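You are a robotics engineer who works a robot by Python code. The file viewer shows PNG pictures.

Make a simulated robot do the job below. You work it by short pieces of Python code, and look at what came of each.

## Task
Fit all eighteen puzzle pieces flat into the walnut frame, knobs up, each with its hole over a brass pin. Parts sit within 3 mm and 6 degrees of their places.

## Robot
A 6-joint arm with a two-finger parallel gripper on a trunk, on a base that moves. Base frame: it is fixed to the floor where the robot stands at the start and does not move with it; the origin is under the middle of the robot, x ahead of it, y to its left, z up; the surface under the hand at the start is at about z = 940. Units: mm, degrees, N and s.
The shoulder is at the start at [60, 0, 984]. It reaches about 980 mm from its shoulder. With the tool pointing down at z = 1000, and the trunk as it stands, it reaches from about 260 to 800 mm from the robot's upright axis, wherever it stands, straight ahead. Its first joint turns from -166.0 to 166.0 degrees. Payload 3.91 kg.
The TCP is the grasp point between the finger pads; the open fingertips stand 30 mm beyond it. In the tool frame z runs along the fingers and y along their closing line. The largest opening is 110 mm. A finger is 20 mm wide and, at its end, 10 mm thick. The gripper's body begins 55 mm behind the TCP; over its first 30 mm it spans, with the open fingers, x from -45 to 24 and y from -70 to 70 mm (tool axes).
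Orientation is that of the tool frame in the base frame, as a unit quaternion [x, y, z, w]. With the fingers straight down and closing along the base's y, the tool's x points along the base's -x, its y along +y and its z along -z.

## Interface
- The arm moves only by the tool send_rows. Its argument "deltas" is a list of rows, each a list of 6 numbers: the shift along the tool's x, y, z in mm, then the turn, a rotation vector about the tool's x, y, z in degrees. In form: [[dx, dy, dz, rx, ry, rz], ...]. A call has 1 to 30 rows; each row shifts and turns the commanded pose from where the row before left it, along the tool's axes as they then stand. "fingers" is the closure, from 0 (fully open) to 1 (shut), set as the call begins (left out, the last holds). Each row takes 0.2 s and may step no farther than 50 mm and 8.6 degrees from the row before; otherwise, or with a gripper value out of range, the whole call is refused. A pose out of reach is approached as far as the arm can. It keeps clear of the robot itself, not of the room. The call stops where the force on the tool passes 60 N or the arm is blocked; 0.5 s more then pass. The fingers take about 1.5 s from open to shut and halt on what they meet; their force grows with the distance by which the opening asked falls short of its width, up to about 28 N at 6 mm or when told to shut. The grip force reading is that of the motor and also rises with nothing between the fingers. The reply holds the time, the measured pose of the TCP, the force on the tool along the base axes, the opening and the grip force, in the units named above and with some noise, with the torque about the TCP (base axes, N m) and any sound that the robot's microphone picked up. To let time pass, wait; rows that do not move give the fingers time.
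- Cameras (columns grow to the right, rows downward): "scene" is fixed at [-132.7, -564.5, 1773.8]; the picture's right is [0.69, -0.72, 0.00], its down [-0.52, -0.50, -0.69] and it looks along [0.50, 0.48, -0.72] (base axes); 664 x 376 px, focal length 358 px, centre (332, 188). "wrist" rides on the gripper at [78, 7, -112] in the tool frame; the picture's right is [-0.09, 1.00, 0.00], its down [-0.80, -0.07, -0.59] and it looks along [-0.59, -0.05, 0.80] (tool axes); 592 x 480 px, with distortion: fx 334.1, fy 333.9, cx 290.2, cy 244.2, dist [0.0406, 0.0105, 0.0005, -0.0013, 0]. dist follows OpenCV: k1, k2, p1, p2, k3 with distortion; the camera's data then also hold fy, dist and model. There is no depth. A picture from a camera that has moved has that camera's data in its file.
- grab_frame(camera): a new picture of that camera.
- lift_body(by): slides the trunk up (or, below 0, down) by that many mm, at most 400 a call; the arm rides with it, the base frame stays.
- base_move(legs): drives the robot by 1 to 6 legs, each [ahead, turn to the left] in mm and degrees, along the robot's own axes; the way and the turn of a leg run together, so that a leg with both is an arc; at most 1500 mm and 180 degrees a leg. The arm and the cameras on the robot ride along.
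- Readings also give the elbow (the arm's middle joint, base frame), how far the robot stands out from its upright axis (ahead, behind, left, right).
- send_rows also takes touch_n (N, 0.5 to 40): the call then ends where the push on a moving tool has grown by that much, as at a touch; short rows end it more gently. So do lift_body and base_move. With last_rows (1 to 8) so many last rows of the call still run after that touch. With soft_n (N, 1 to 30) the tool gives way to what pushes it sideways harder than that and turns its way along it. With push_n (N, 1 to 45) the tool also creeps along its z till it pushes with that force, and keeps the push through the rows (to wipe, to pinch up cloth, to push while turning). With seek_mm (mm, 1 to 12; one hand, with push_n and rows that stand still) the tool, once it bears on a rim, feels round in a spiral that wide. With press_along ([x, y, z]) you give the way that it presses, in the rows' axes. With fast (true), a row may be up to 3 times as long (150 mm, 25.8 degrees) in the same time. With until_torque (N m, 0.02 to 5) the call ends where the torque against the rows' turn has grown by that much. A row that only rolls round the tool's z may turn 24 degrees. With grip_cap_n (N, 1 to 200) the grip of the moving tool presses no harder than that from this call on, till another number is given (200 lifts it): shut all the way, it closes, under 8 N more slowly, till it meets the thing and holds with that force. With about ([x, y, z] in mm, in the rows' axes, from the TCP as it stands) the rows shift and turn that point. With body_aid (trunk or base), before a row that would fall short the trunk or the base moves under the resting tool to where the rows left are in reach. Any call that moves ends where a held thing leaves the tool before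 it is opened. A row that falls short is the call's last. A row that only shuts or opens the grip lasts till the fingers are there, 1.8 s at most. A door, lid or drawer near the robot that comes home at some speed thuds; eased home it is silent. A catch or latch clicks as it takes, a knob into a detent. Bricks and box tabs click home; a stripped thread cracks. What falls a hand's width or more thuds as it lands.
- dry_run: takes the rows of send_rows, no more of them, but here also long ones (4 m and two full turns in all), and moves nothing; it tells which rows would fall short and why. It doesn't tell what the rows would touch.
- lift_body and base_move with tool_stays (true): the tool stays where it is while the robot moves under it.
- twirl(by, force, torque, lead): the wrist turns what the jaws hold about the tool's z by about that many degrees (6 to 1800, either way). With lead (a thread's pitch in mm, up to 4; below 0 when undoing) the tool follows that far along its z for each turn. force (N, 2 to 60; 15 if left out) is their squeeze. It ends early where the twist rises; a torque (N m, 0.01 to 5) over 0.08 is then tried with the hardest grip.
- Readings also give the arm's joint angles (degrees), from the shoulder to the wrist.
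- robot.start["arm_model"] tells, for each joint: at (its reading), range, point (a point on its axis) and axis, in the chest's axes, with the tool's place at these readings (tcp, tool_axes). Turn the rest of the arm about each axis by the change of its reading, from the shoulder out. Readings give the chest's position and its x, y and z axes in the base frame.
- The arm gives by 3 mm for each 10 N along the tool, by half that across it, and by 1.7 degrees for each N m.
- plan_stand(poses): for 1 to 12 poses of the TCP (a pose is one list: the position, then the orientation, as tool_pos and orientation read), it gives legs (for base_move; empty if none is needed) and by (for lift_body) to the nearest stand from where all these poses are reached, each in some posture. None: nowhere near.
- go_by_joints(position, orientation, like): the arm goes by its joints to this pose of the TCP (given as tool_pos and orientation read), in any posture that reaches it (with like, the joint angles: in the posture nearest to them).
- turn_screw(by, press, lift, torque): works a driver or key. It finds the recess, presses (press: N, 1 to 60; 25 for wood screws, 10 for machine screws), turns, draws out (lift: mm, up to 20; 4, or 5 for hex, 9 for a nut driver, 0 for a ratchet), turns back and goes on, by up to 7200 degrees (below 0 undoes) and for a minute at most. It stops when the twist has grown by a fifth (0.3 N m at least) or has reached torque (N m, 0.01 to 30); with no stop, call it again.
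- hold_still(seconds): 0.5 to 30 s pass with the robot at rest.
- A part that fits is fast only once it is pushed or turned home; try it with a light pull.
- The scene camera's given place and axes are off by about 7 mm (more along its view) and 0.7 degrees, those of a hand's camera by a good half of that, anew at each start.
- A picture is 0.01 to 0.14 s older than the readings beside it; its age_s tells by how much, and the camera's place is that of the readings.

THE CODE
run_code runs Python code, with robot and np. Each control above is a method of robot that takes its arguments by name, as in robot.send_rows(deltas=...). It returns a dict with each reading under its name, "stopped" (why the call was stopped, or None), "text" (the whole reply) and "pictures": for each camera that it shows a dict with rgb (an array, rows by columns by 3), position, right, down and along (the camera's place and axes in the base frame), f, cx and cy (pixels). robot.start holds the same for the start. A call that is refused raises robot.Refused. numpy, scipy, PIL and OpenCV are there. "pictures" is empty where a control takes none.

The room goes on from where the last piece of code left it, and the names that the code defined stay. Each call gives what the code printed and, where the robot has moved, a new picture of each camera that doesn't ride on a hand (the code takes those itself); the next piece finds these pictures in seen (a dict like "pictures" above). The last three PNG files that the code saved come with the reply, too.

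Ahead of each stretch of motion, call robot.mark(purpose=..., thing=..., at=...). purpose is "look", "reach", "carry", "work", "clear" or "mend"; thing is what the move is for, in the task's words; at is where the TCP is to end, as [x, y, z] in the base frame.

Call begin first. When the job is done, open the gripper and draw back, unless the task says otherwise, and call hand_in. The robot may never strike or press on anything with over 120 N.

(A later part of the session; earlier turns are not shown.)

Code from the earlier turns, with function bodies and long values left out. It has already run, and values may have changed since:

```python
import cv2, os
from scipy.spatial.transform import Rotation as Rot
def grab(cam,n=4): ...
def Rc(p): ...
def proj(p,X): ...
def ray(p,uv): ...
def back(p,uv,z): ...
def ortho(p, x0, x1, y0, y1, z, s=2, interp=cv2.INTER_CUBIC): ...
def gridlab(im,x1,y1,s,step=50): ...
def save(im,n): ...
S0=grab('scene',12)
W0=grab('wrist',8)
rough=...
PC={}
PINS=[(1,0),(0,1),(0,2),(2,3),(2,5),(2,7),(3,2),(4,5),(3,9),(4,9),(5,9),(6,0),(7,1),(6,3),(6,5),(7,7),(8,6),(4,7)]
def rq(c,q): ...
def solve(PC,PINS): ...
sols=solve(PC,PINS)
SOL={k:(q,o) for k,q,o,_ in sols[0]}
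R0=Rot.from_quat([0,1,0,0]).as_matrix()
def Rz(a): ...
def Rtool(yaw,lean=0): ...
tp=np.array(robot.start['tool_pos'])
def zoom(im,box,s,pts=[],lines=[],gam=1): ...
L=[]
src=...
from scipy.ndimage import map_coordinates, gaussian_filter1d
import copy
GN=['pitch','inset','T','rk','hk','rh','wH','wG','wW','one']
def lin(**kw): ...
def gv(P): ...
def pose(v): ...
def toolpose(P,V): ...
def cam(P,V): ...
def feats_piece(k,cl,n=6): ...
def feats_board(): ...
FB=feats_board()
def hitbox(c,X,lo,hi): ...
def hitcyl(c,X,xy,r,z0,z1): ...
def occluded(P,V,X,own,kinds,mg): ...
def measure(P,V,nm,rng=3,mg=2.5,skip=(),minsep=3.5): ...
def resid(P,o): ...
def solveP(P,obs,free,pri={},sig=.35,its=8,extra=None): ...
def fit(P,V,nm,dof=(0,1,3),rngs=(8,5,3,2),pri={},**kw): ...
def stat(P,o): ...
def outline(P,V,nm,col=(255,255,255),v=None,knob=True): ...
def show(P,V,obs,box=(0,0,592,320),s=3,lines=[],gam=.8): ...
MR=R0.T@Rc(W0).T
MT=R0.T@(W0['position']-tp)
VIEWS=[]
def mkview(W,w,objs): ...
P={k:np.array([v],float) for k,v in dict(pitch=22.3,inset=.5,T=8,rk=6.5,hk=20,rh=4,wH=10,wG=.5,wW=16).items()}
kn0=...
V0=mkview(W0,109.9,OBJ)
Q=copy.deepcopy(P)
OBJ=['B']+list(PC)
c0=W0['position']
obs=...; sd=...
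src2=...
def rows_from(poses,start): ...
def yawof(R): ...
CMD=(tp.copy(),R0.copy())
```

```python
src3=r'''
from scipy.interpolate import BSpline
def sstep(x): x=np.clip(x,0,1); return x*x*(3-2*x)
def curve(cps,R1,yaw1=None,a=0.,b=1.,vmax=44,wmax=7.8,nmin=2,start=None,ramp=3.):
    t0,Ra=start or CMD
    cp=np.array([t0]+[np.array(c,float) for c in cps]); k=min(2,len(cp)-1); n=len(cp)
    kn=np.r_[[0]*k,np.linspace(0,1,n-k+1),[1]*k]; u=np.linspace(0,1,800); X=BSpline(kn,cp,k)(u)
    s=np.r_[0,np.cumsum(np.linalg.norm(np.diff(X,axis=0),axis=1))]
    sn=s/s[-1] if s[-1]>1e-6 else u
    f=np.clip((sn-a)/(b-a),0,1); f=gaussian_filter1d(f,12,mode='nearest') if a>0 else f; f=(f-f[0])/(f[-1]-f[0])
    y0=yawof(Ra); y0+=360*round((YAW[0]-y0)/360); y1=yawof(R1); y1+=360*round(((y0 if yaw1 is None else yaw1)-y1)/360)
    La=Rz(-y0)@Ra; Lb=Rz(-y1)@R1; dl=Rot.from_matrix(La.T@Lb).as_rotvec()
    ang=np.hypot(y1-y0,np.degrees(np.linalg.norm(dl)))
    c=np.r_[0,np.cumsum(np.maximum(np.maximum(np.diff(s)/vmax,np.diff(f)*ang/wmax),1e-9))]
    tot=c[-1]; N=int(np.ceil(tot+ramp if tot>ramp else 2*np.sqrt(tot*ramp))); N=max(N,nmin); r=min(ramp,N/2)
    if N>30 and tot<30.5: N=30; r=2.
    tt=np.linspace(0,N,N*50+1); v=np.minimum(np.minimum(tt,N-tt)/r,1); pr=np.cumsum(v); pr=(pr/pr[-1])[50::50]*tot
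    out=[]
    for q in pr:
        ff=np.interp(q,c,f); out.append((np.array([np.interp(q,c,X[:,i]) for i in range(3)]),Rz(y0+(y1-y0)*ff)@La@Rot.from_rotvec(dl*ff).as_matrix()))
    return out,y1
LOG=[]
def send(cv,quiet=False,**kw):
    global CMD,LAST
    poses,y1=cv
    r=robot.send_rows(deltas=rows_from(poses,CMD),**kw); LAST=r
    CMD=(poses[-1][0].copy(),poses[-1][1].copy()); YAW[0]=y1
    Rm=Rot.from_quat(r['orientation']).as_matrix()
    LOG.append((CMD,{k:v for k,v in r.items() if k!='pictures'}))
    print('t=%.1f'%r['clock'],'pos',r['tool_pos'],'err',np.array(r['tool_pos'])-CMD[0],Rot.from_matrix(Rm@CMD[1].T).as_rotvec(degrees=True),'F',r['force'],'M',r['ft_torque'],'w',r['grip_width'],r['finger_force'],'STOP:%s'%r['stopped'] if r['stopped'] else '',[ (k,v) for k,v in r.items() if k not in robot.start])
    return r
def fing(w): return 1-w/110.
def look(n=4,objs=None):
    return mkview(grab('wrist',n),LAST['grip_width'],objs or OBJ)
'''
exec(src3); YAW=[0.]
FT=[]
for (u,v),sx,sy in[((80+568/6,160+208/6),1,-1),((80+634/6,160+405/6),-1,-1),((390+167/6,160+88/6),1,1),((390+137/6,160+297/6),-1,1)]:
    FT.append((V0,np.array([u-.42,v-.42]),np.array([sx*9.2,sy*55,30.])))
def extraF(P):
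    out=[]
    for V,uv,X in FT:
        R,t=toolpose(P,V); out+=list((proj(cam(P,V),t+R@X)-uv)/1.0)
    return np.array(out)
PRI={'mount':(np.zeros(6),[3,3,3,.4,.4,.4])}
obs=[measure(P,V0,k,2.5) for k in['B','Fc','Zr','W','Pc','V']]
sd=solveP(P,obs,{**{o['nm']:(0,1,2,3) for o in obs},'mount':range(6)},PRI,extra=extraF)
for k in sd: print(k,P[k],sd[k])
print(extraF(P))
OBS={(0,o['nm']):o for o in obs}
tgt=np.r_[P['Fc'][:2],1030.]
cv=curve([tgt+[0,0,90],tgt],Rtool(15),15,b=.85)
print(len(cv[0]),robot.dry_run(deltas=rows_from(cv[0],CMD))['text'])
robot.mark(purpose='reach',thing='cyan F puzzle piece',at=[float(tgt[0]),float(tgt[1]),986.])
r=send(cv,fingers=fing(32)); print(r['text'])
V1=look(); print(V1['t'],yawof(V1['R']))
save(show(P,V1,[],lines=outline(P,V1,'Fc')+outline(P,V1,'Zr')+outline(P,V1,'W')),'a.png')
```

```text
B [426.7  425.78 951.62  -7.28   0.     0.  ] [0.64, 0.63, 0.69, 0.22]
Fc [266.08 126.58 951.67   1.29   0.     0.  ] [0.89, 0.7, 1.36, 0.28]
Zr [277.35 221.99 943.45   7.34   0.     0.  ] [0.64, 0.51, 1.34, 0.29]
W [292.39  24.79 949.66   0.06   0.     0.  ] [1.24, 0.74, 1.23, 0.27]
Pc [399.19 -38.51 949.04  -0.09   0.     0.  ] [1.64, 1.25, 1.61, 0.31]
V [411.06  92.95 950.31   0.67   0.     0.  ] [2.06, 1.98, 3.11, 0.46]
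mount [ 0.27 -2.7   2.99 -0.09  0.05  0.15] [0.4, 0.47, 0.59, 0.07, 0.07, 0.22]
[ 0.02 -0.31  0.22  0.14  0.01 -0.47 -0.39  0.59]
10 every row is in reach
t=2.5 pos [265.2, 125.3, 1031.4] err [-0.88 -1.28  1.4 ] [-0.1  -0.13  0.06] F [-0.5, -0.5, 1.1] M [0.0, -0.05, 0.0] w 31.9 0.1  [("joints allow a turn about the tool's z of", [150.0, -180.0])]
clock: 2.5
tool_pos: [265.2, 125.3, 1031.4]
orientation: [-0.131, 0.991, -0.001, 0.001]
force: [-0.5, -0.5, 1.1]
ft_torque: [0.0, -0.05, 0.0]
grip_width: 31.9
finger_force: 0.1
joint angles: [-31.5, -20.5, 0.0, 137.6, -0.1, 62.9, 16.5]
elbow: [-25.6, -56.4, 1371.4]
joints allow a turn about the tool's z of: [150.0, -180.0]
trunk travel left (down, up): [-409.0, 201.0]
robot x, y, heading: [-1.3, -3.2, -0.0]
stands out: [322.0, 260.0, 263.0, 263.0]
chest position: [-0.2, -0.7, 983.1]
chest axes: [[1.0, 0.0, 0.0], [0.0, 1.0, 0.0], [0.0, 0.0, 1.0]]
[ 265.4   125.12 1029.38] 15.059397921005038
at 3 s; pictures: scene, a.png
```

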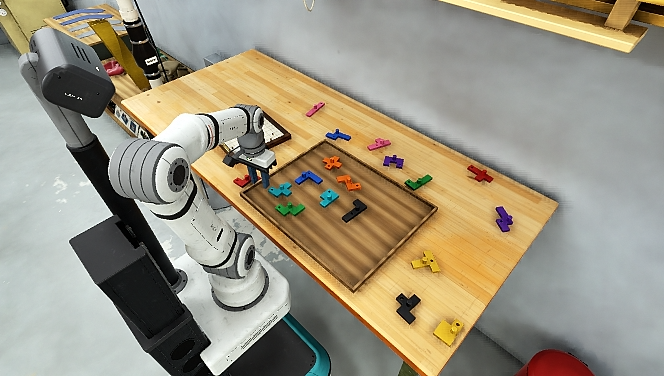

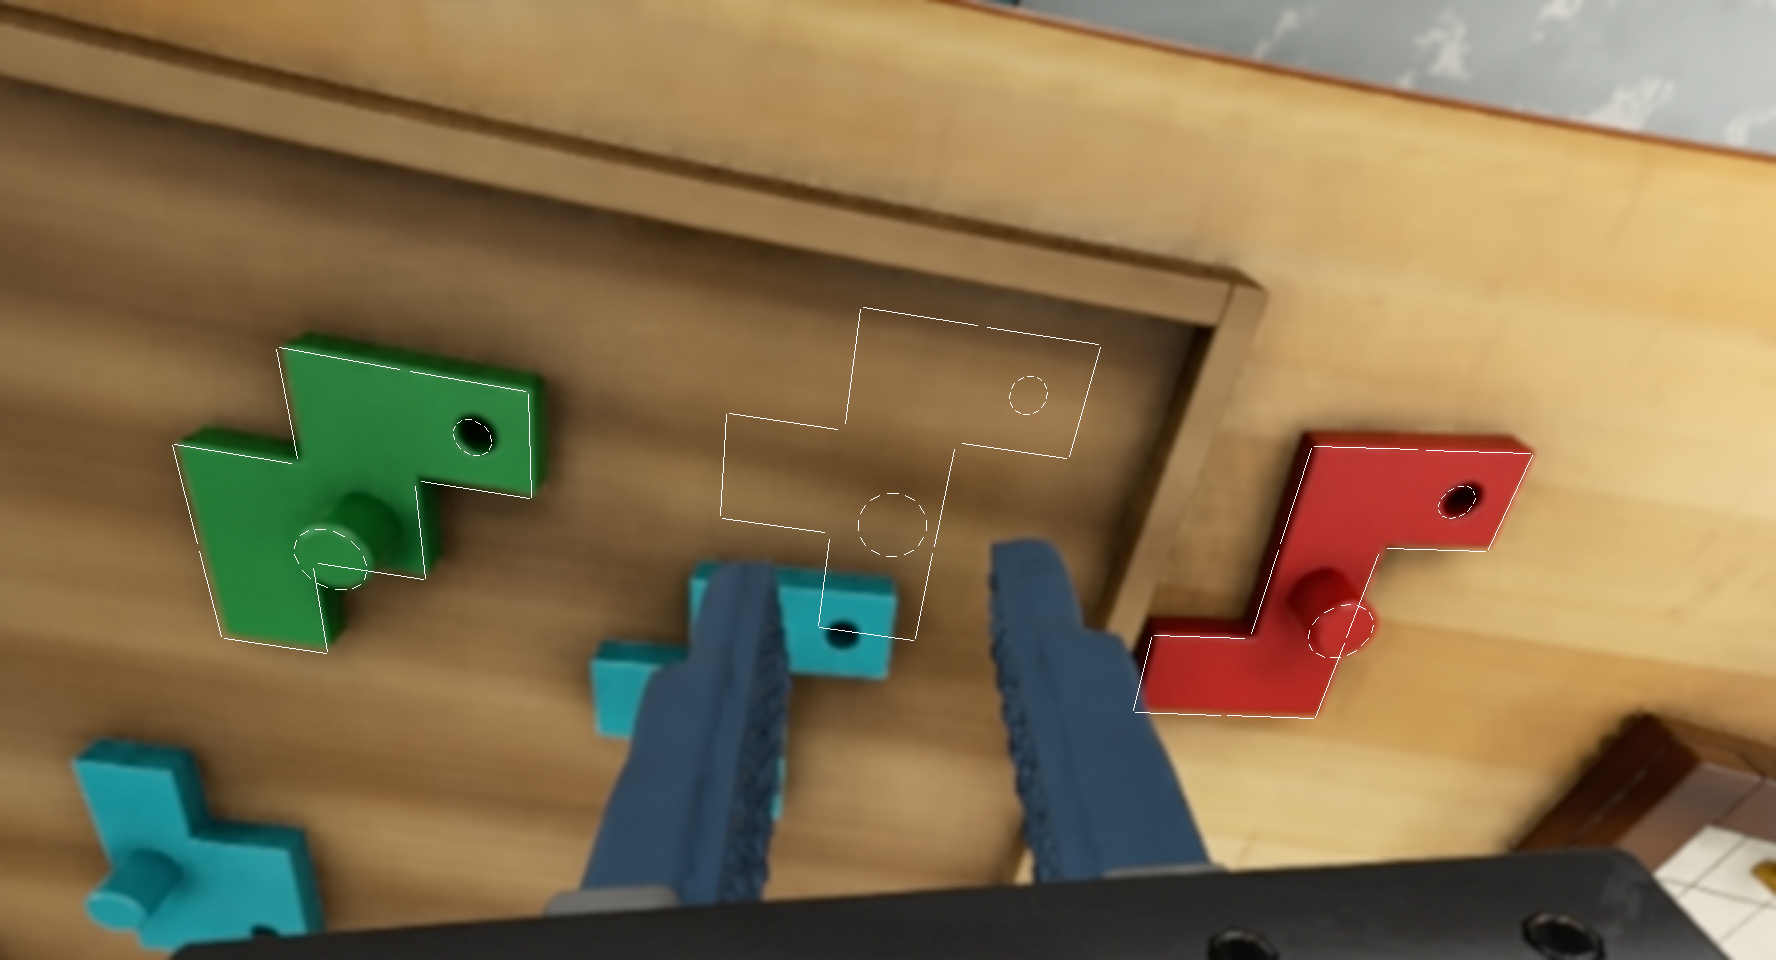

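```python
print([a['position'] for a in V1['all']])
V1=look(); print([a['position'] for a in V1['all']], V1['t'])
S1=grab('scene',8)
save(gridlab(ortho(S1,150,900,-600,600,948,1.5),900,600,1.5),'s.png')
cm=cam(P,V1)
h=back(cm,[(843/3,635/3),(897/3,595/3),(785/3,585/3)],950.5); print(h)
P['Fc'][:3]=h[0]-Rz(1.3)@np.r_[np.array(PC['Fc']['hole'])*22,0]; P['Fc'][3]=np.degrees(np.arctan2(-(h[1]-h[2])[0],(h[1]-h[2])[1]))
P['Fc'][:3]=h[0]-Rz(P['Fc'][3])@np.r_[np.array(PC['Fc']['hole'])*22,0]
OBS.pop((0,'Fc'))
Q=copy.deepcopy(P)
for k in['Fc','Zr','W','Pc']:
    o,sd=fit(Q,V1,k,rngs=(5,3,2)); print(stat(Q,o),Q[k],sd); OBS[(V1['id'],k)]=o
def bundle(geo=GN[:-1],vs=(.3,.3,.3,.06,.06,.06),keys=None,verbose=True):
    obs=[o for k,o in OBS.items() if keys is None or k in keys]; free={'mount':range(6)}; pri=dict(PRI)
    for o in obs:
        free[o['nm']]=(0,1,2,3); v='v%d'%o['V']['id']; free[v]=range(6); pri[v]=(np.zeros(6),vs)
    for k in geo: free[k]=(0,)
    sd=solveP(P,obs,free,pri,extra=extraF)
    if verbose:
        for k in sd: print(k,P[k],sd[k])
    return sd
bundle(); print(extraF(P))
save(show(P,V1,[o for (i,k),o in OBS.items() if i==V1['id']]),'a.png')
```

```text
[array([ 189.1,  112.1, 1140.5]), array([ 189.1,  112.1, 1140.5]), array([ 189.1,  112.1, 1140.5]), array([ 189.1,  112.1, 1140.5])]
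[array([ 189.1,  112.1, 1140.5]), array([ 189.1,  112.1, 1140.5]), array([ 189.1,  112.1, 1140.5]), array([ 189.1,  112.1, 1140.5])] [ 265.4   125.12 1029.38]
[[300.75 122.8  950.5 ]
 [289.15 132.48 950.5 ]
 [290.87 108.99 950.5 ]]
Fc n=43 med=0.08 in=1.00 [324.05 102.18 950.5    4.44   0.     0.  ] {'Fc': [0.07, 0.11, 0.18]}
Zr n=117 med=0.27 in=0.87 [276.62 222.47 943.45   7.23   0.     0.  ] {'Zr': [0.04, 0.05, 0.12]}
W n=138 med=0.33 in=0.93 [291.43  25.7  949.66   0.01   0.     0.  ] {'W': [0.03, 0.04, 0.08]}
Pc n=81 med=0.19 in=0.96 [397.91 -37.06 949.04   0.07   0.     0.  ] {'Pc': [0.08, 0.06, 0.18]}
mount [ 0.51 -2.64  3.04 -0.15 -0.03  0.29] [0.4, 0.39, 0.59, 0.08, 0.08, 0.13]
B [427.2  426.07 951.38  -7.47   0.     0.  ] [0.86, 0.58, 0.98, 0.13]
v0 [-0.07  0.12 -0.11  0.03  0.06 -0.02] [0.28, 0.28, 0.28, 0.05, 0.05, 0.04]
Zr [277.14 222.61 943.42   7.11   0.     0.  ] [0.46, 0.37, 0.74, 0.16]
W [291.61  25.3  949.15  -0.13   0.     0.  ] [0.59, 0.47, 0.86, 0.15]
Pc [397.55 -37.39 949.51  -0.29   0.     0.  ] [0.78, 0.63, 0.91, 0.2]
V [410.9   92.58 949.12   0.49   0.     0.  ] [1.93, 1.98, 3.15, 0.42]
Fc [323.55 101.91 951.91   4.33   0.     0.  ] [0.83, 0.42, 1.35, 0.24]
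v2 [ 0.07 -0.12  0.11 -0.01 -0.07  0.01] [0.28, 0.28, 0.28, 0.05, 0.05, 0.04]
pitch [22.03] [0.05]
inset [0.58] [0.03]
T [8.6] [0.07]
rk [6.38] [0.06]
hk [15.54] [0.14]
rh [3.55] [0.06]
wH [10.01] [0.89]
wG [0.49] [0.16]
wW [13.64] [0.8]
[ 0.08  0.09  0.37  0.45 -0.09 -0.73 -0.4   0.3 ]
at 3 s; pictures: s.png, a.png
```

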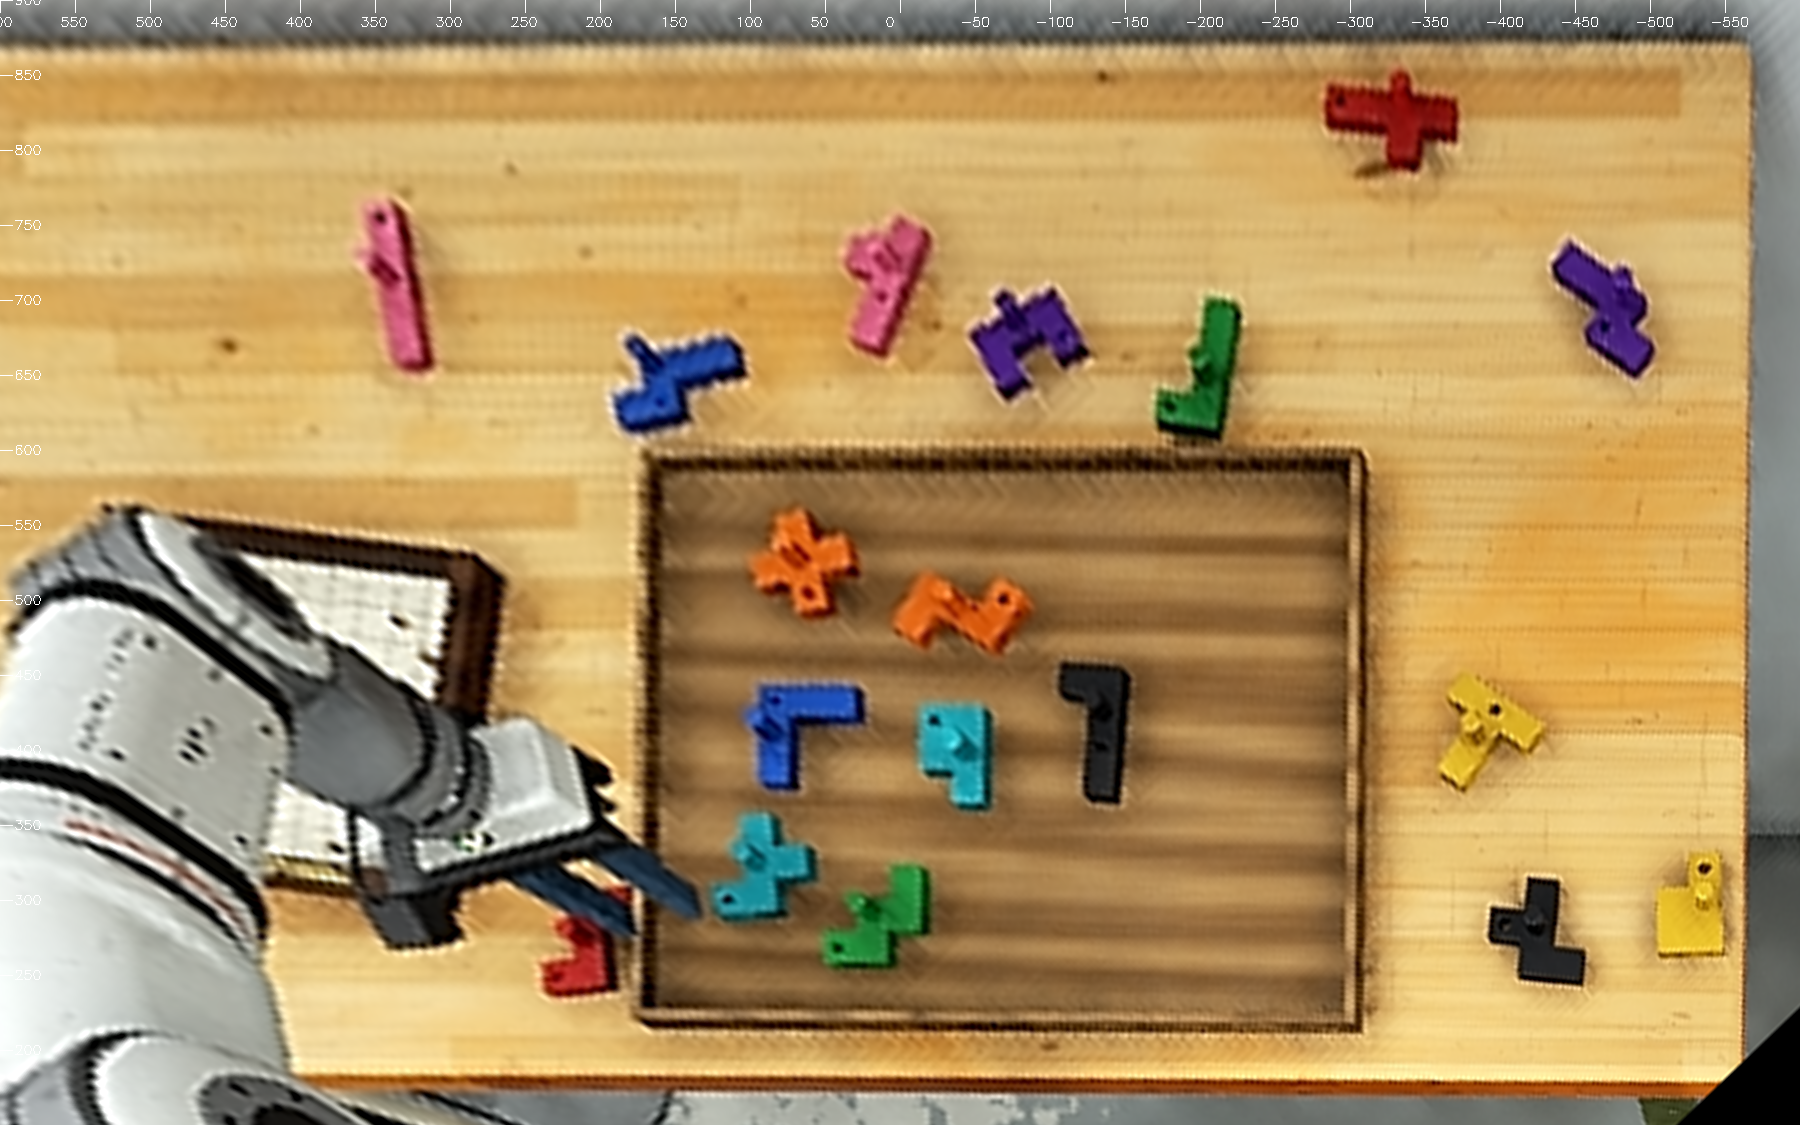

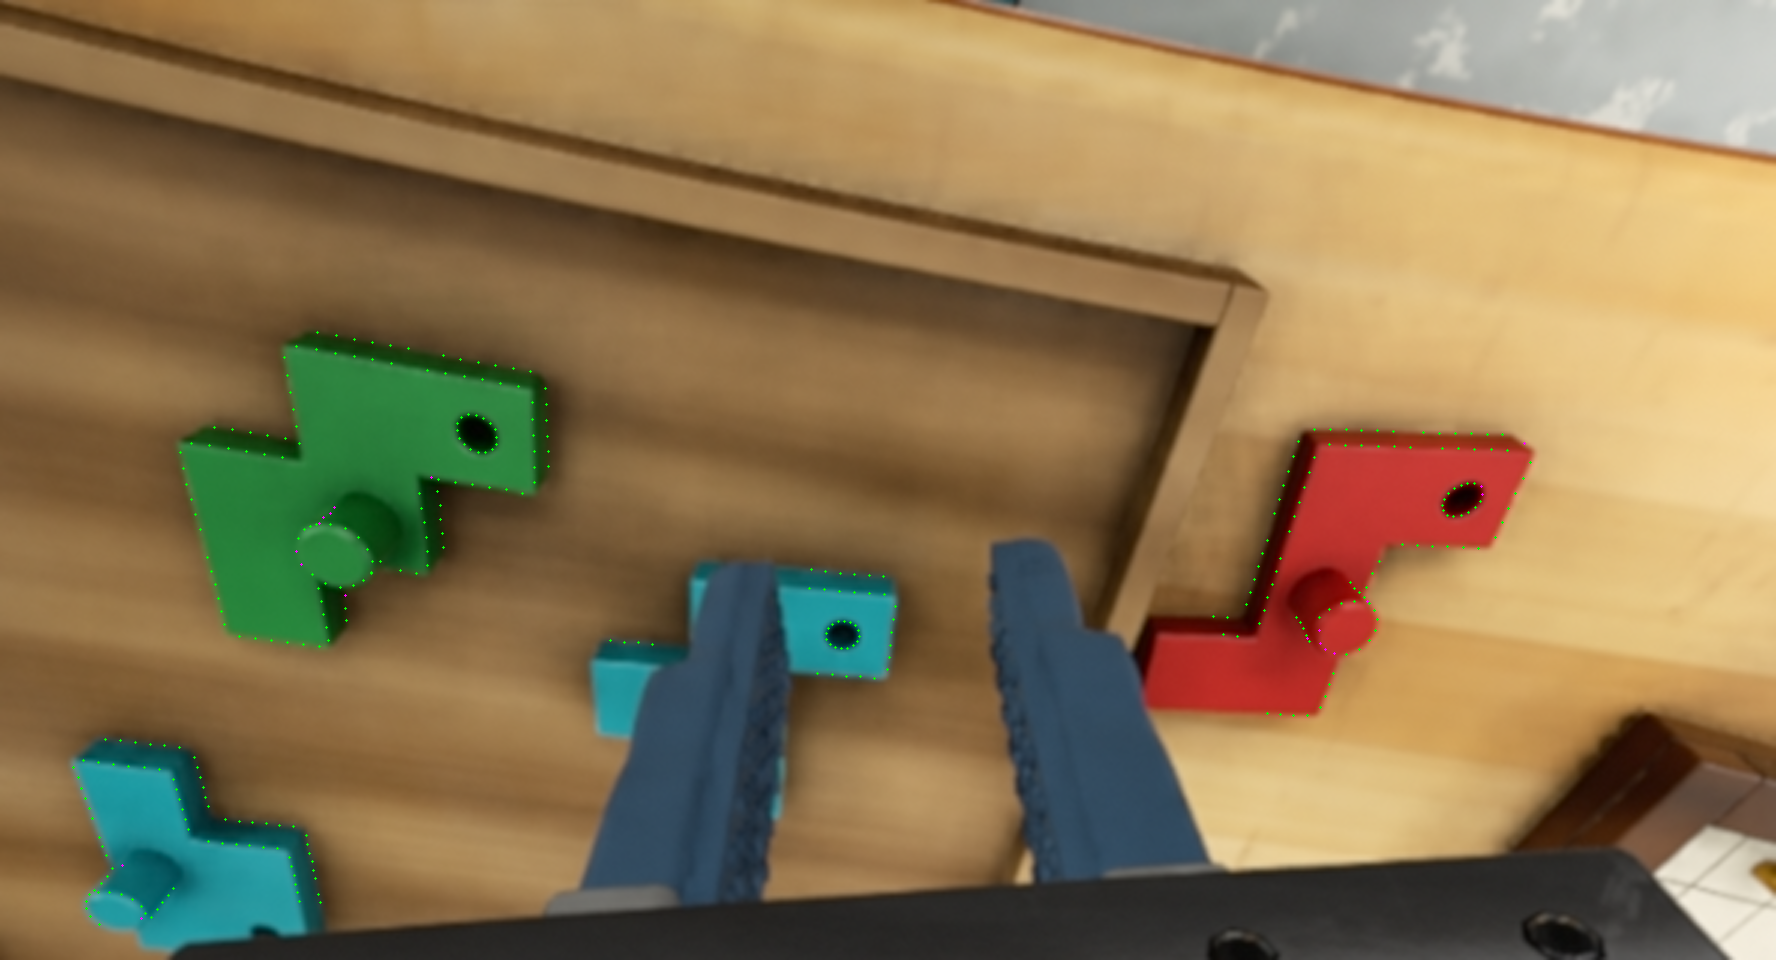

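```python
P['Fc'][2]=949.4; o,_=fit(P,V1,'Fc',rngs=(3,2)); print(P['Fc'])
tgt=np.r_[P['Fc'][:2],1003.]
robot.mark(purpose='reach',thing='cyan F puzzle piece',at=[float(tgt[0]),float(tgt[1]),983.])
r=send(curve([tgt+[0,0,18],tgt],Rtool(15),15),fingers=fing(32))
def settle(n=4,objs=None):
    last=None
    for i in range(12):
        p=np.array(robot.grab_frame(camera='wrist')['pictures']['wrist']['position'])
        if last is not None and np.abs(p-last).max()<.05: break
        last=p
    V=look(n,objs); print(' settled',i,V['t'],'err',V['t']-CMD[0],Rot.from_matrix(V['R']@CMD[1].T).as_rotvec(degrees=True)); V['cmd']=CMD; V['q']=LAST['joint angles']; return V
V=settle()
Q=copy.deepcopy(P)
for k in['Fc','Zr','W','Pc']:
    o,sd=fit(Q,V,k,rngs=(5,3,2))
    if o: print(stat(Q,o),Q[k],sd); OBS[(V['id'],k)]=o
bundle(); print(extraF(P))
save(show(P,V,[o for (i,k),o in OBS.items() if i==V['id']]),'a.png')
R,t=toolpose(P,V); cm=cam(P,V); L=[]
for sg in(1,-1):
    cs=[np.array([x,sg*(y+V['w']/2),30.]) for x,y in[(10,0),(10,10),(-10,10),(-10,0)]]
    for i in range(4): L.append((proj(cm,t+R@cs[i]),proj(cm,t+R@cs[(i+1)%4]),(255,0,0)))
save(show(P,V,[OBS[(V['id'],'Fc')]],(200,90,400,270),7,lines=L),'b.png')
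```

```text
[325.02 102.26 949.4    4.49   0.     0.  ]
t=4.0 pos [325.1, 102.2, 1004.6] err [ 0.08 -0.06  1.6 ] [ 0.01 -0.11  0.06] F [-0.8, -0.3, 0.3] M [-0.01, 0.05, 0.0] w 31.9 0.0  [("joints allow a turn about the tool's z of", [160.0, -170.0])]
 settled 1 [ 323.94  101.87 1004.02] err [-1.07 -0.39  1.02] [-0.15  0.04 -0.03]
Fc n=124 med=0.39 in=0.70 [326.43 102.6  949.4    4.44   0.     0.  ] {'Fc': [0.03, 0.04, 0.07]}
Zr n=76 med=0.26 in=0.96 [277.5  224.38 943.42   7.11   0.     0.  ] {'Zr': [0.05, 0.04, 0.1]}
W n=110 med=0.51 in=0.65 [291.73  25.62 949.15  -0.43   0.     0.  ] {'W': [0.04, 0.03, 0.07]}
Pc n=124 med=0.36 in=0.89 [398.32 -37.51 949.51  -0.16   0.     0.  ] {'Pc': [0.05, 0.03, 0.09]}
mount [ 0.48 -2.7   3.1  -0.14 -0.04  0.25] [0.39, 0.35, 0.58, 0.06, 0.06, 0.11]
B [426.48 425.57 952.42  -7.47   0.     0.  ] [0.76, 0.5, 0.85, 0.11]
v0 [-0.13  0.02 -0.08  0.03  0.09 -0.06] [0.28, 0.27, 0.27, 0.05, 0.05, 0.04]
Zr [276.93 222.65 944.57   7.07   0.     0.  ] [0.43, 0.34, 0.65, 0.13]
W [291.28  26.21 950.8   -0.1    0.     0.  ] [0.48, 0.37, 0.71, 0.12]
Pc [396.66 -36.1  951.21  -0.28   0.     0.  ] [0.61, 0.47, 0.74, 0.15]
V [410.41  92.89 950.13   0.48   0.     0.  ] [1.87, 1.94, 3.09, 0.41]
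Fc [326.13 102.57 949.13   4.6    0.     0.  ] [0.44, 0.32, 0.7, 0.13]
v2 [ 0.17  0.18  0.65  0.03 -0.1   0.01] [0.21, 0.21, 0.2, 0.04, 0.05, 0.04]
v3 [-0.04 -0.19 -0.57 -0.02  0.01  0.05] [0.22, 0.22, 0.21, 0.04, 0.05, 0.04]
pitch [21.96] [0.04]
inset [0.63] [0.02]
T [8.81] [0.05]
rk [6.39] [0.04]
hk [15.38] [0.09]
rh [3.65] [0.04]
wH [9.97] [0.89]
wG [0.48] [0.16]
wW [13.61] [0.79]
[ 0.05 -0.04  0.32  0.35  0.   -0.68 -0.34  0.35]
at 4 s; pictures: scene, a.png, b.png
```

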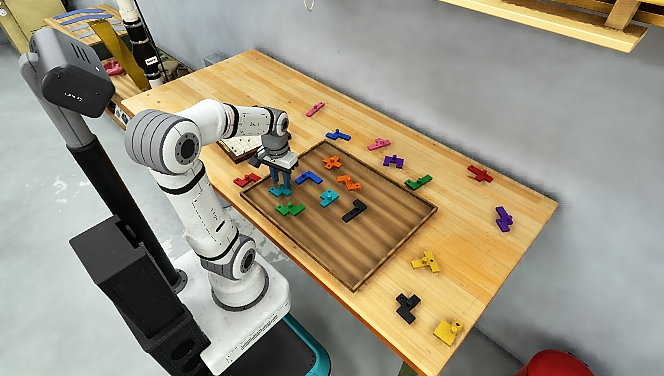

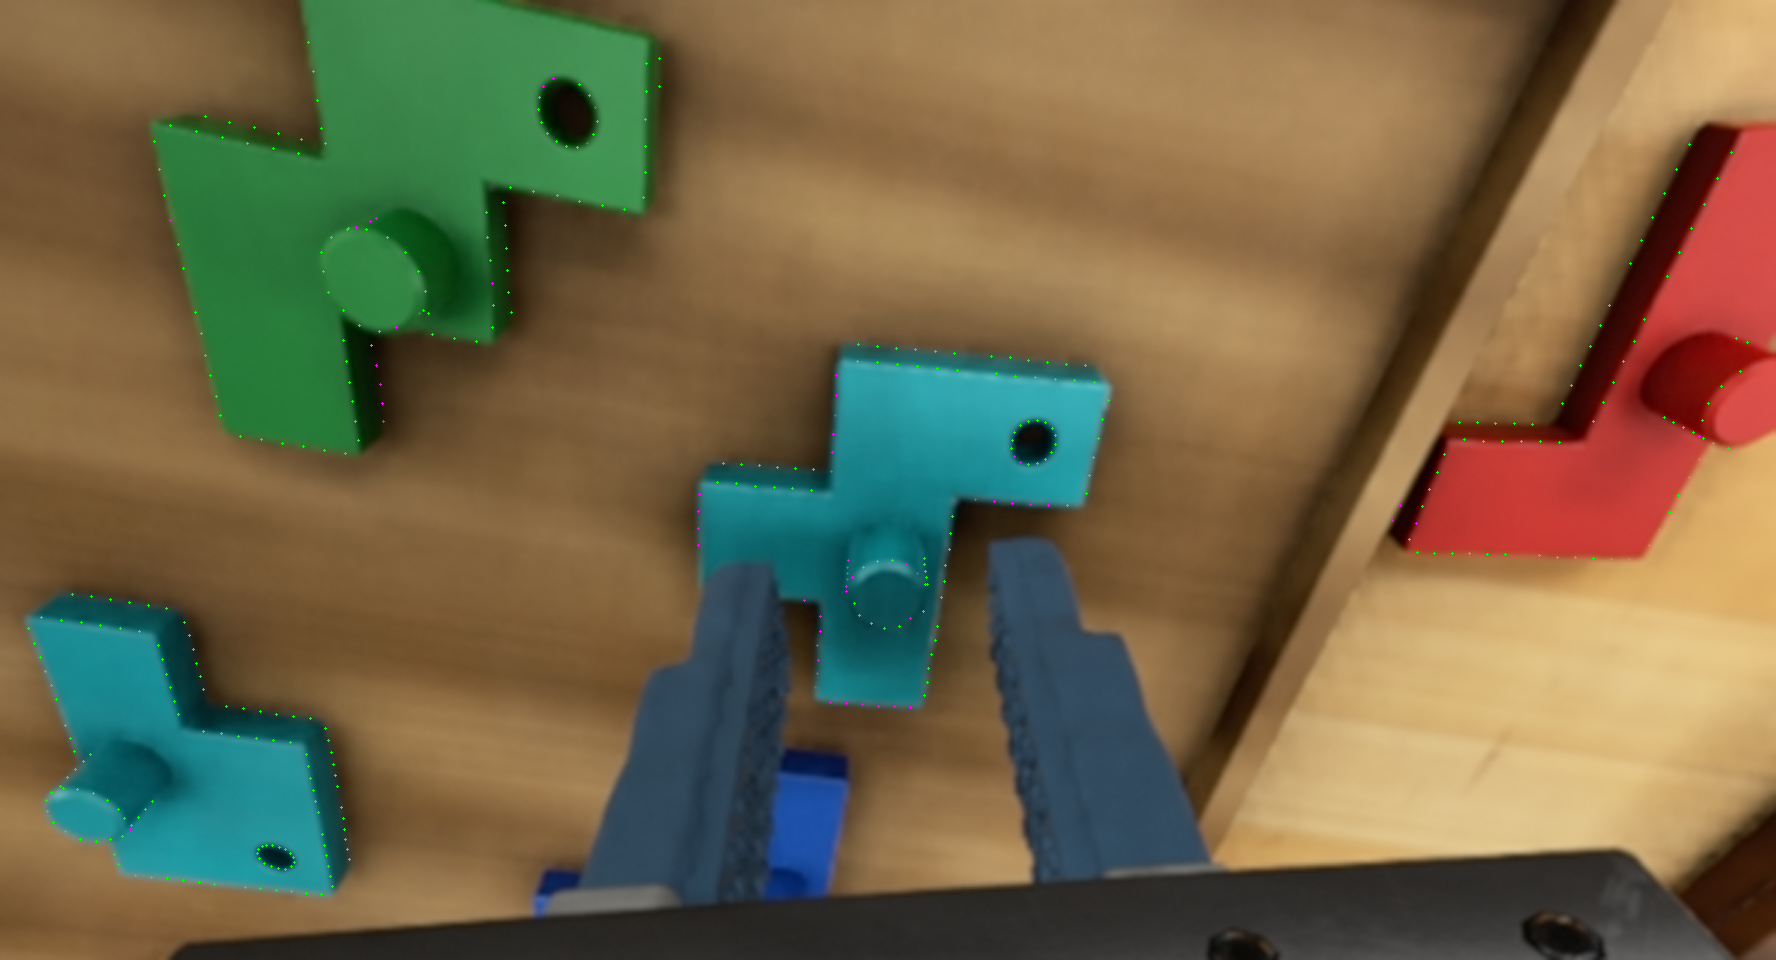

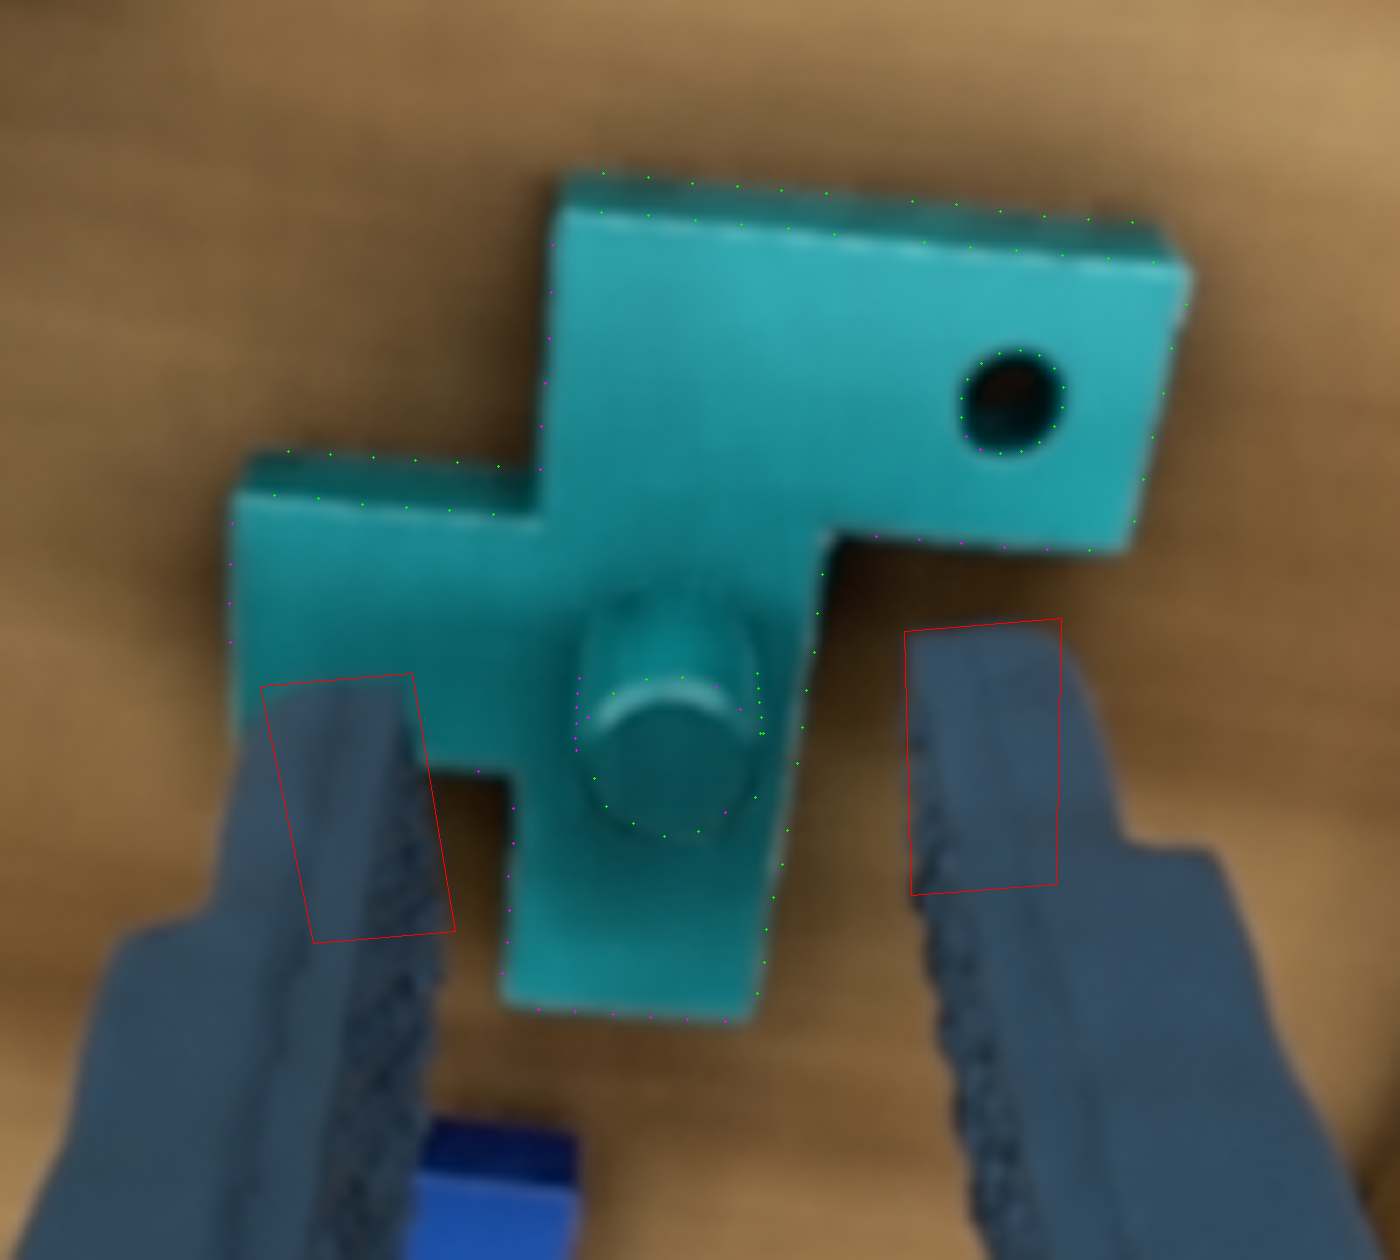

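```python
src=src.replace("GN=['pitch','inset','T','rk','hk','rh','wH','wG','wW','one']","GN=['pitch','inset','T','rk','hk','rh','wH','wG','wW','rho','cr','rk2','one']")
src=src.replace("""                F.append((lin(pitch=b,inset=[-d[0],-d[1],0]),t,'crease' if vis else 'top'))
                if vis: F.append((lin(pitch=b,inset=[-d[0],-d[1],0],T=[0,0,-1]),t,'bot'))""",
"""                dd=np.array([d[0],d[1],0.]); m=np.cross(cl-np.array(b)*22,t); m/=np.linalg.norm(m); m*=np.sign(m@dd)
                if vis:
                    F.append((lin(pitch=b,inset=-dd,cr=-dd-[0,0,1]),t,'crease'))
                    F.append((lin(pitch=b,inset=-dd,T=[0,0,-1],rho=m-dd+[0,0,1]),t,'bot'))
                else: F.append((lin(pitch=b,inset=-dd,rho=m-dd-[0,0,1]),t,'top'))""")
src=src.replace("F.append((lin(rk=u,hk=[0,0,1]),t,'ktop'))","F.append((lin(rk2=u,hk=[0,0,1]),t,'ktop'))")
src=src.replace("map_coordinates(V['rgb'][...,c]","map_coordinates(img[...,c]").replace("    s=np.arange(-rng-4,rng+4.01,.25)","    s=np.arange(-rng-4,rng+4.01,.25); img=V['rgb'] if GAM==1 else 100*(V['rgb']/100)**GAM/GAM")
exec(src)
P['rho']=np.array([.5]); P['cr']=np.array([.15]); P['rk2']=np.array([6.2])
VS=(.8,.8,.8,.12,.12,.12)
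for GAM in (2.2,1.5,1):
    for it in range(2):
        for (i,k) in list(OBS): OBS[(i,k)]=measure(P,VIEWS[i],k,2.5)
        bundle(vs=VS,verbose=(it==1 and GAM==1))
    rs=np.concatenate([resid(P,o) for o in OBS.values()]); ks=np.concatenate([o['kinds'] for o in OBS.values()])
    print(GAM,{str(k):round(float(np.median(np.abs(rs[ks==k]))),3) for k in set(ks)},gv(P))
for V_ in VIEWS: print(V_['t'],toolpose(P,V_)[1])
save(show(P,V,[o for (i,k),o in OBS.items() if i==V['id']]),'a.png')
```

```text
2.2 {'line': 0.095, 'bot': 0.284, 'top': 0.144, 'kside': 0.508, 'wfl': 0.127, 'win': 0.08, 'hole': 0.186, 'crease': 0.113, 'wout': 0.139, 'ktop': 0.325} [22.09  0.65 10.22  6.4  15.22  4.01  8.61 -0.26 16.12  0.5   0.15  6.2   1.  ]
1.5 {'line': 0.096, 'bot': 0.171, 'top': 0.146, 'kside': 0.348, 'wfl': 0.123, 'win': 0.078, 'hole': 0.176, 'crease': 0.121, 'wout': 0.201, 'ktop': 0.398} [21.98  0.56  9.55  6.37 15.15  3.83  9.25  0.12 14.83  0.5   0.15  6.2   1.  ]
mount [ 0.5  -2.88  3.15 -0.16 -0.05  0.15] [0.42, 0.45, 0.59, 0.09, 0.09, 0.18]
B [425.55 425.06 953.1   -7.4    0.     0.  ] [1.19, 1.0, 1.23, 0.18]
v0 [-0.12 -0.39 -0.44  0.02  0.14 -0.09] [0.63, 0.66, 0.66, 0.08, 0.08, 0.07]
Zr [276.65 222.53 945.38   7.21   0.     0.  ] [0.63, 0.57, 1.04, 0.2]
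W [291.25  26.7  951.63   0.02   0.     0.  ] [0.79, 0.69, 1.06, 0.19]
Pc [396.32 -35.15 952.14  -0.2    0.     0.  ] [1.05, 0.87, 1.08, 0.21]
V [409.42  93.93 951.85   0.7    0.     0.  ] [1.41, 1.25, 2.08, 0.38]
Fc [326.   102.88 949.68   4.7    0.     0.  ] [0.72, 0.57, 1.06, 0.2]
v2 [ 0.18  0.27  0.78  0.06 -0.16  0.03] [0.51, 0.52, 0.51, 0.08, 0.08, 0.07]
v3 [-0.05  0.12 -0.34 -0.01  0.02  0.06] [0.53, 0.54, 0.54, 0.08, 0.08, 0.07]
pitch [21.9] [0.07]
inset [0.51] [0.02]
T [9.01] [0.05]
rk [6.29] [0.06]
hk [15.12] [0.1]
rh [3.65] [0.04]
wH [9.96] [0.89]
wG [0.48] [0.16]
wW [13.55] [0.79]
1 {'line': 0.098, 'bot': 0.172, 'top': 0.175, 'kside': 0.336, 'wfl': 0.141, 'win': 0.089, 'hole': 0.223, 'crease': 0.156, 'wout': 0.234, 'ktop': 0.386} [21.9   0.51  9.01  6.29 15.12  3.65  9.96  0.48 13.55  0.5   0.15  6.2   1.  ]
[ 296.   310.5 1236. ] [ 295.88  310.11 1235.56]
[ 265.4   125.12 1029.38] [ 265.4   125.12 1029.38]
[ 265.4   125.12 1029.38] [ 265.58  125.39 1030.16]
[ 323.94  101.87 1004.02] [ 323.89  101.99 1003.68]
at 4 s; pictures: a.png
```

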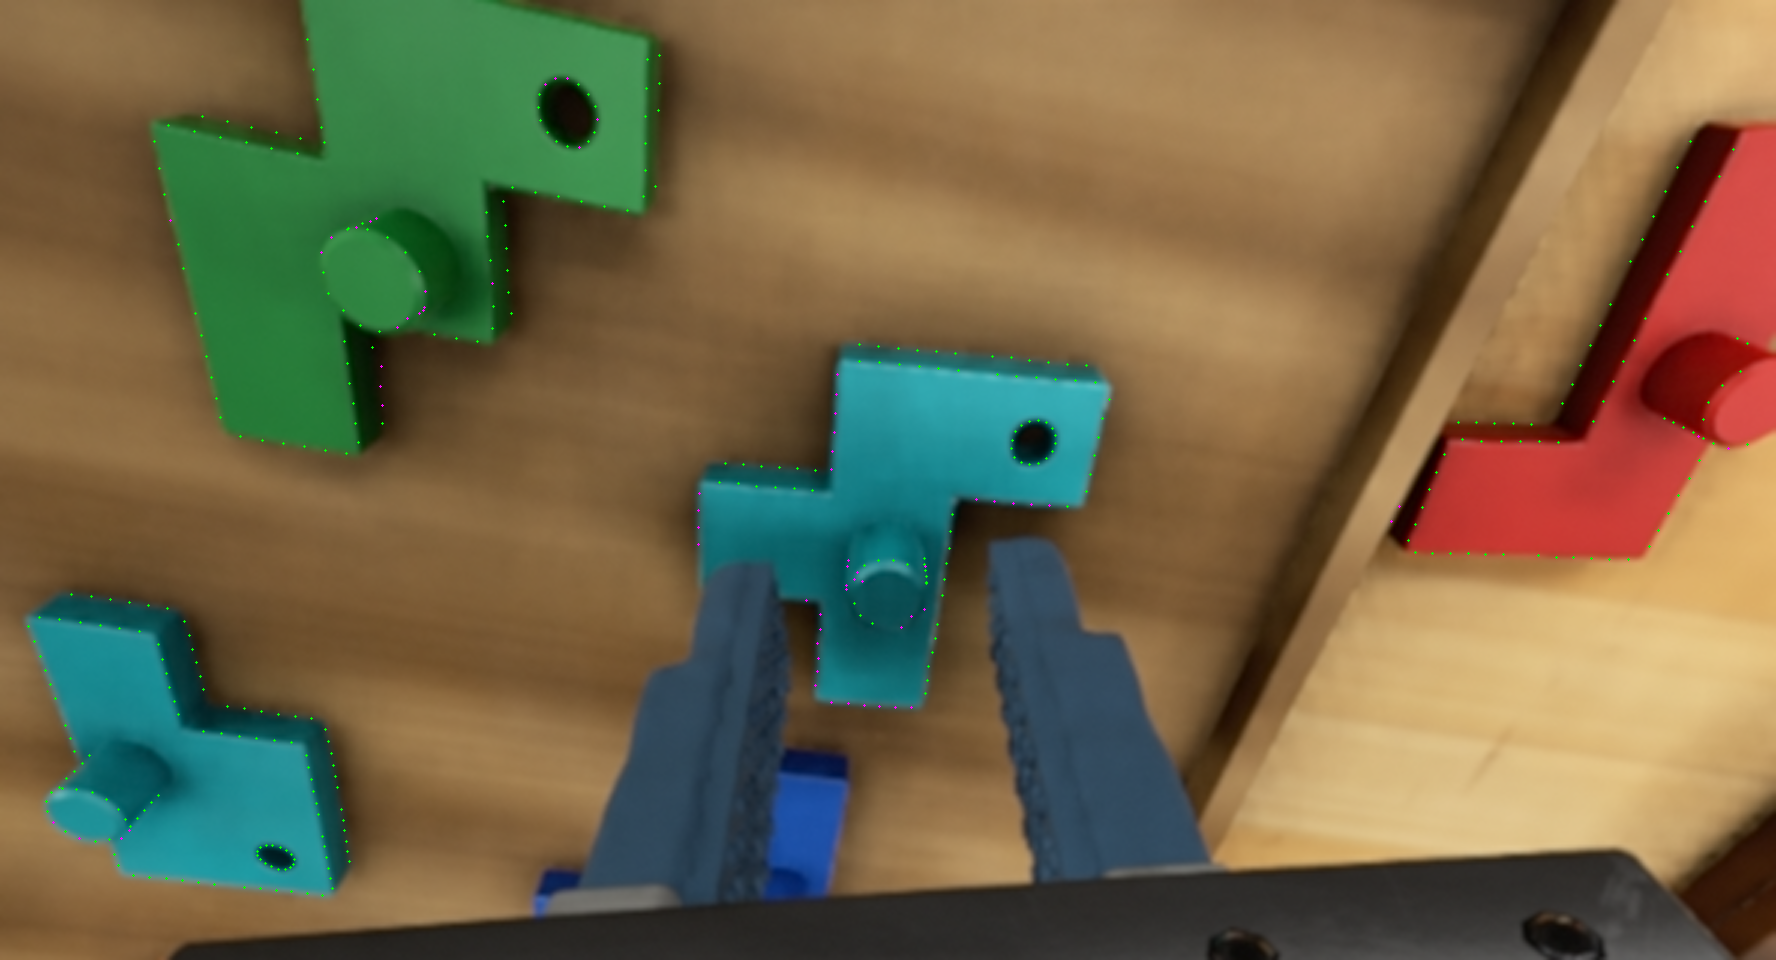

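```python
GAM=1.3
def edgeres(P,o):
    r=resid(P,o); X=o['A']@gv(P); d=-o['A'][:,:,GN.index('inset')]
    R,t=pose(P[o['nm']]); cm=cam(P,o['V']); sg=np.sign(((proj(cm,(X+d*.1)@R.T+t)-proj(cm,X@R.T+t))*o['n']).sum(1))
    G={}
    for i in range(len(r)):
        if o['kinds'][i] in('top','crease','bot'):
            c=np.round((X[i,:2]-d[i,:2]*5)/22).astype(int); G.setdefault((str(o['kinds'][i]),tuple(int(x) for x in d[i,:2]),tuple(int(x) for x in c)),[]).append(-r[i]*sg[i])
    for k in sorted(G): print(k,np.array(G[k]))
for it in range(2):
    for (i,k) in list(OBS): OBS[(i,k)]=measure(P,VIEWS[i],k,2.5)
    bundle(geo=GN[:-1],vs=VS,verbose=it==1)
edgeres(P,OBS[(3,'Fc')])
Q=copy.deepcopy(P); o,sd=fit(Q,V,'Fc',dof=range(6),rngs=(2.5,2.5)); print(Q['Fc'],sd,stat(Q,o)); edgeres(Q,o)
print(V['rgb'][140,272:284].T); print(V['rgb'][215,268:280].T); print(V['rgb'][215,306:318].T)
```

```text
mount [ 0.51 -2.46  3.14 -0.02 -0.05  0.18] [0.43, 0.48, 0.59, 0.1, 0.1, 0.18]
B [426.71 425.62 952.07  -7.41   0.     0.  ] [1.25, 1.06, 1.37, 0.18]
v0 [-0.06  0.   -0.09  0.11  0.08 -0.09] [0.63, 0.68, 0.68, 0.09, 0.09, 0.07]
Zr [276.88 222.51 944.38   7.26   0.     0.  ] [0.64, 0.58, 1.09, 0.21]
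W [291.35  26.3  951.36   0.21   0.     0.  ] [0.8, 0.72, 1.13, 0.2]
Pc [397.12 -36.14 951.61  -0.18   0.     0.  ] [1.11, 0.94, 1.17, 0.25]
V [410.95  92.59 949.94   0.73   0.     0.  ] [3.62, 4.09, 7.35, 1.0]
Fc [326.46 102.38 948.82   4.5    0.     0.  ] [0.74, 0.58, 1.14, 0.2]
v2 [-0.02  0.12  0.53  0.02 -0.19  0.03] [0.51, 0.53, 0.52, 0.09, 0.09, 0.07]
v3 [ 0.08 -0.12 -0.44 -0.09  0.08  0.06] [0.54, 0.56, 0.55, 0.08, 0.09, 0.07]
pitch [21.98] [0.08]
inset [0.2] [0.05]
T [9.31] [0.24]
rk [6.38] [0.06]
hk [15.37] [0.16]
rh [3.78] [0.04]
wH [9.41] [0.88]
wG [0.26] [0.16]
wW [14.46] [0.78]
rho [1.37] [0.25]
cr [0.57] [1000.0]
rk2 [6.39] [0.05]
('bot', (-1, 0), (-1, 0)) [ 0.01 -0.14 -0.17 -0.3   0.01 -0.03]
('bot', (-1, 0), (-1, 1)) [ 0.23 -0.04 -0.19 -0.05  0.21  0.09]
('bot', (-1, 0), (0, -1)) [-0.36 -0.38 -0.51 -0.61 -0.73 -0.79]
('top', (0, -1), (-1, 0)) [0.48 0.21 0.11 0.03 0.28 0.15]
('top', (0, -1), (0, -1)) [0.81 1.21 1.45 1.47]
('top', (0, -1), (1, 0)) [ 0.52  0.04  0.54  0.17 -0.12  0.21]
('top', (0, 1), (-1, 1)) [ 0.35  0.28  0.12  0.2  -0.1   0.62]
('top', (0, 1), (0, 0)) [ 0.35  0.27  0.03  0.3  -0.24 -0.38]
('top', (0, 1), (1, 0)) [-0.2  -0.17 -0.48  0.    0.37  0.33]
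('top', (1, 0), (-1, 1)) [0.52 0.48 0.59 0.58 0.34 0.02]
[325.9  102.05 950.99   4.35  -0.55  -0.95] {'Fc': [0.1, 0.06, 0.28, 0.18, 0.47, 0.56]} Fc n=87 med=0.18 in=0.89
('bot', (-1, 0), (-1, 0)) [ 0.   -0.14 -0.16 -0.3   0.02 -0.02]
('bot', (-1, 0), (-1, 1)) [ 0.22 -0.06 -0.22 -0.06  0.2   0.09]
('bot', (-1, 0), (0, -1)) [ 0.31  0.3   0.19  0.11 -0.03 -0.11]
('top', (0, -1), (0, -1)) [-0.37  0.    0.23  0.2 ]
('top', (0, 1), (-1, 1)) [ 0.04 -0.02 -0.15 -0.07 -0.37  0.36]
('top', (0, 1), (0, 0)) [ 0.42  0.36  0.1   0.37 -0.12 -0.33]
('top', (0, 1), (1, 0)) [-0.31 -0.01 -0.38 -0.09  0.42  0.42]
('top', (1, 0), (-1, 1)) [ 0.09  0.06  0.18  0.19 -0.06 -0.36]
('top', (1, 0), (0, -1)) [0.09]
[[ 43.5   41.    38.75  35.5   29.    22.75  24.    27.    25.25  22.5   21.75  21.75]
 [ 29.75  28.    26.75  25.75  27.    40.75  71.75 103.5  119.25 123.25 124.5  124.75]
 [ 14.    12.75  11.5   11.75  17.    36.5   74.   110.25 127.5  131.5  132.75 133.5 ]]
[[35.   32.5  28.25 23.75 27.5  29.25 20.   11.75  8.5   7.    6.25  5.5 ]
 [22.5  21.5  20.5  25.75 47.   69.5  78.   79.5  79.   76.75 74.5  71.5 ]
 [ 7.    6.75  8.25 17.5  43.25 70.75 82.25 85.25 85.25 83.25 80.25 77.25]]
[[ 5.75  7.25 12.25 29.   46.25 49.   49.75 54.25 55.75 56.25 58.25 61.  ]
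 [63.75 64.5  65.   70.25 69.75 53.   40.25 38.75 39.   39.   40.   42.5 ]
 [69.   69.5  68.75 70.5  64.75 42.25 24.25 20.   18.75 18.25 19.   20.  ]]
at 4 s; pictures: none, as the robot has not moved
```

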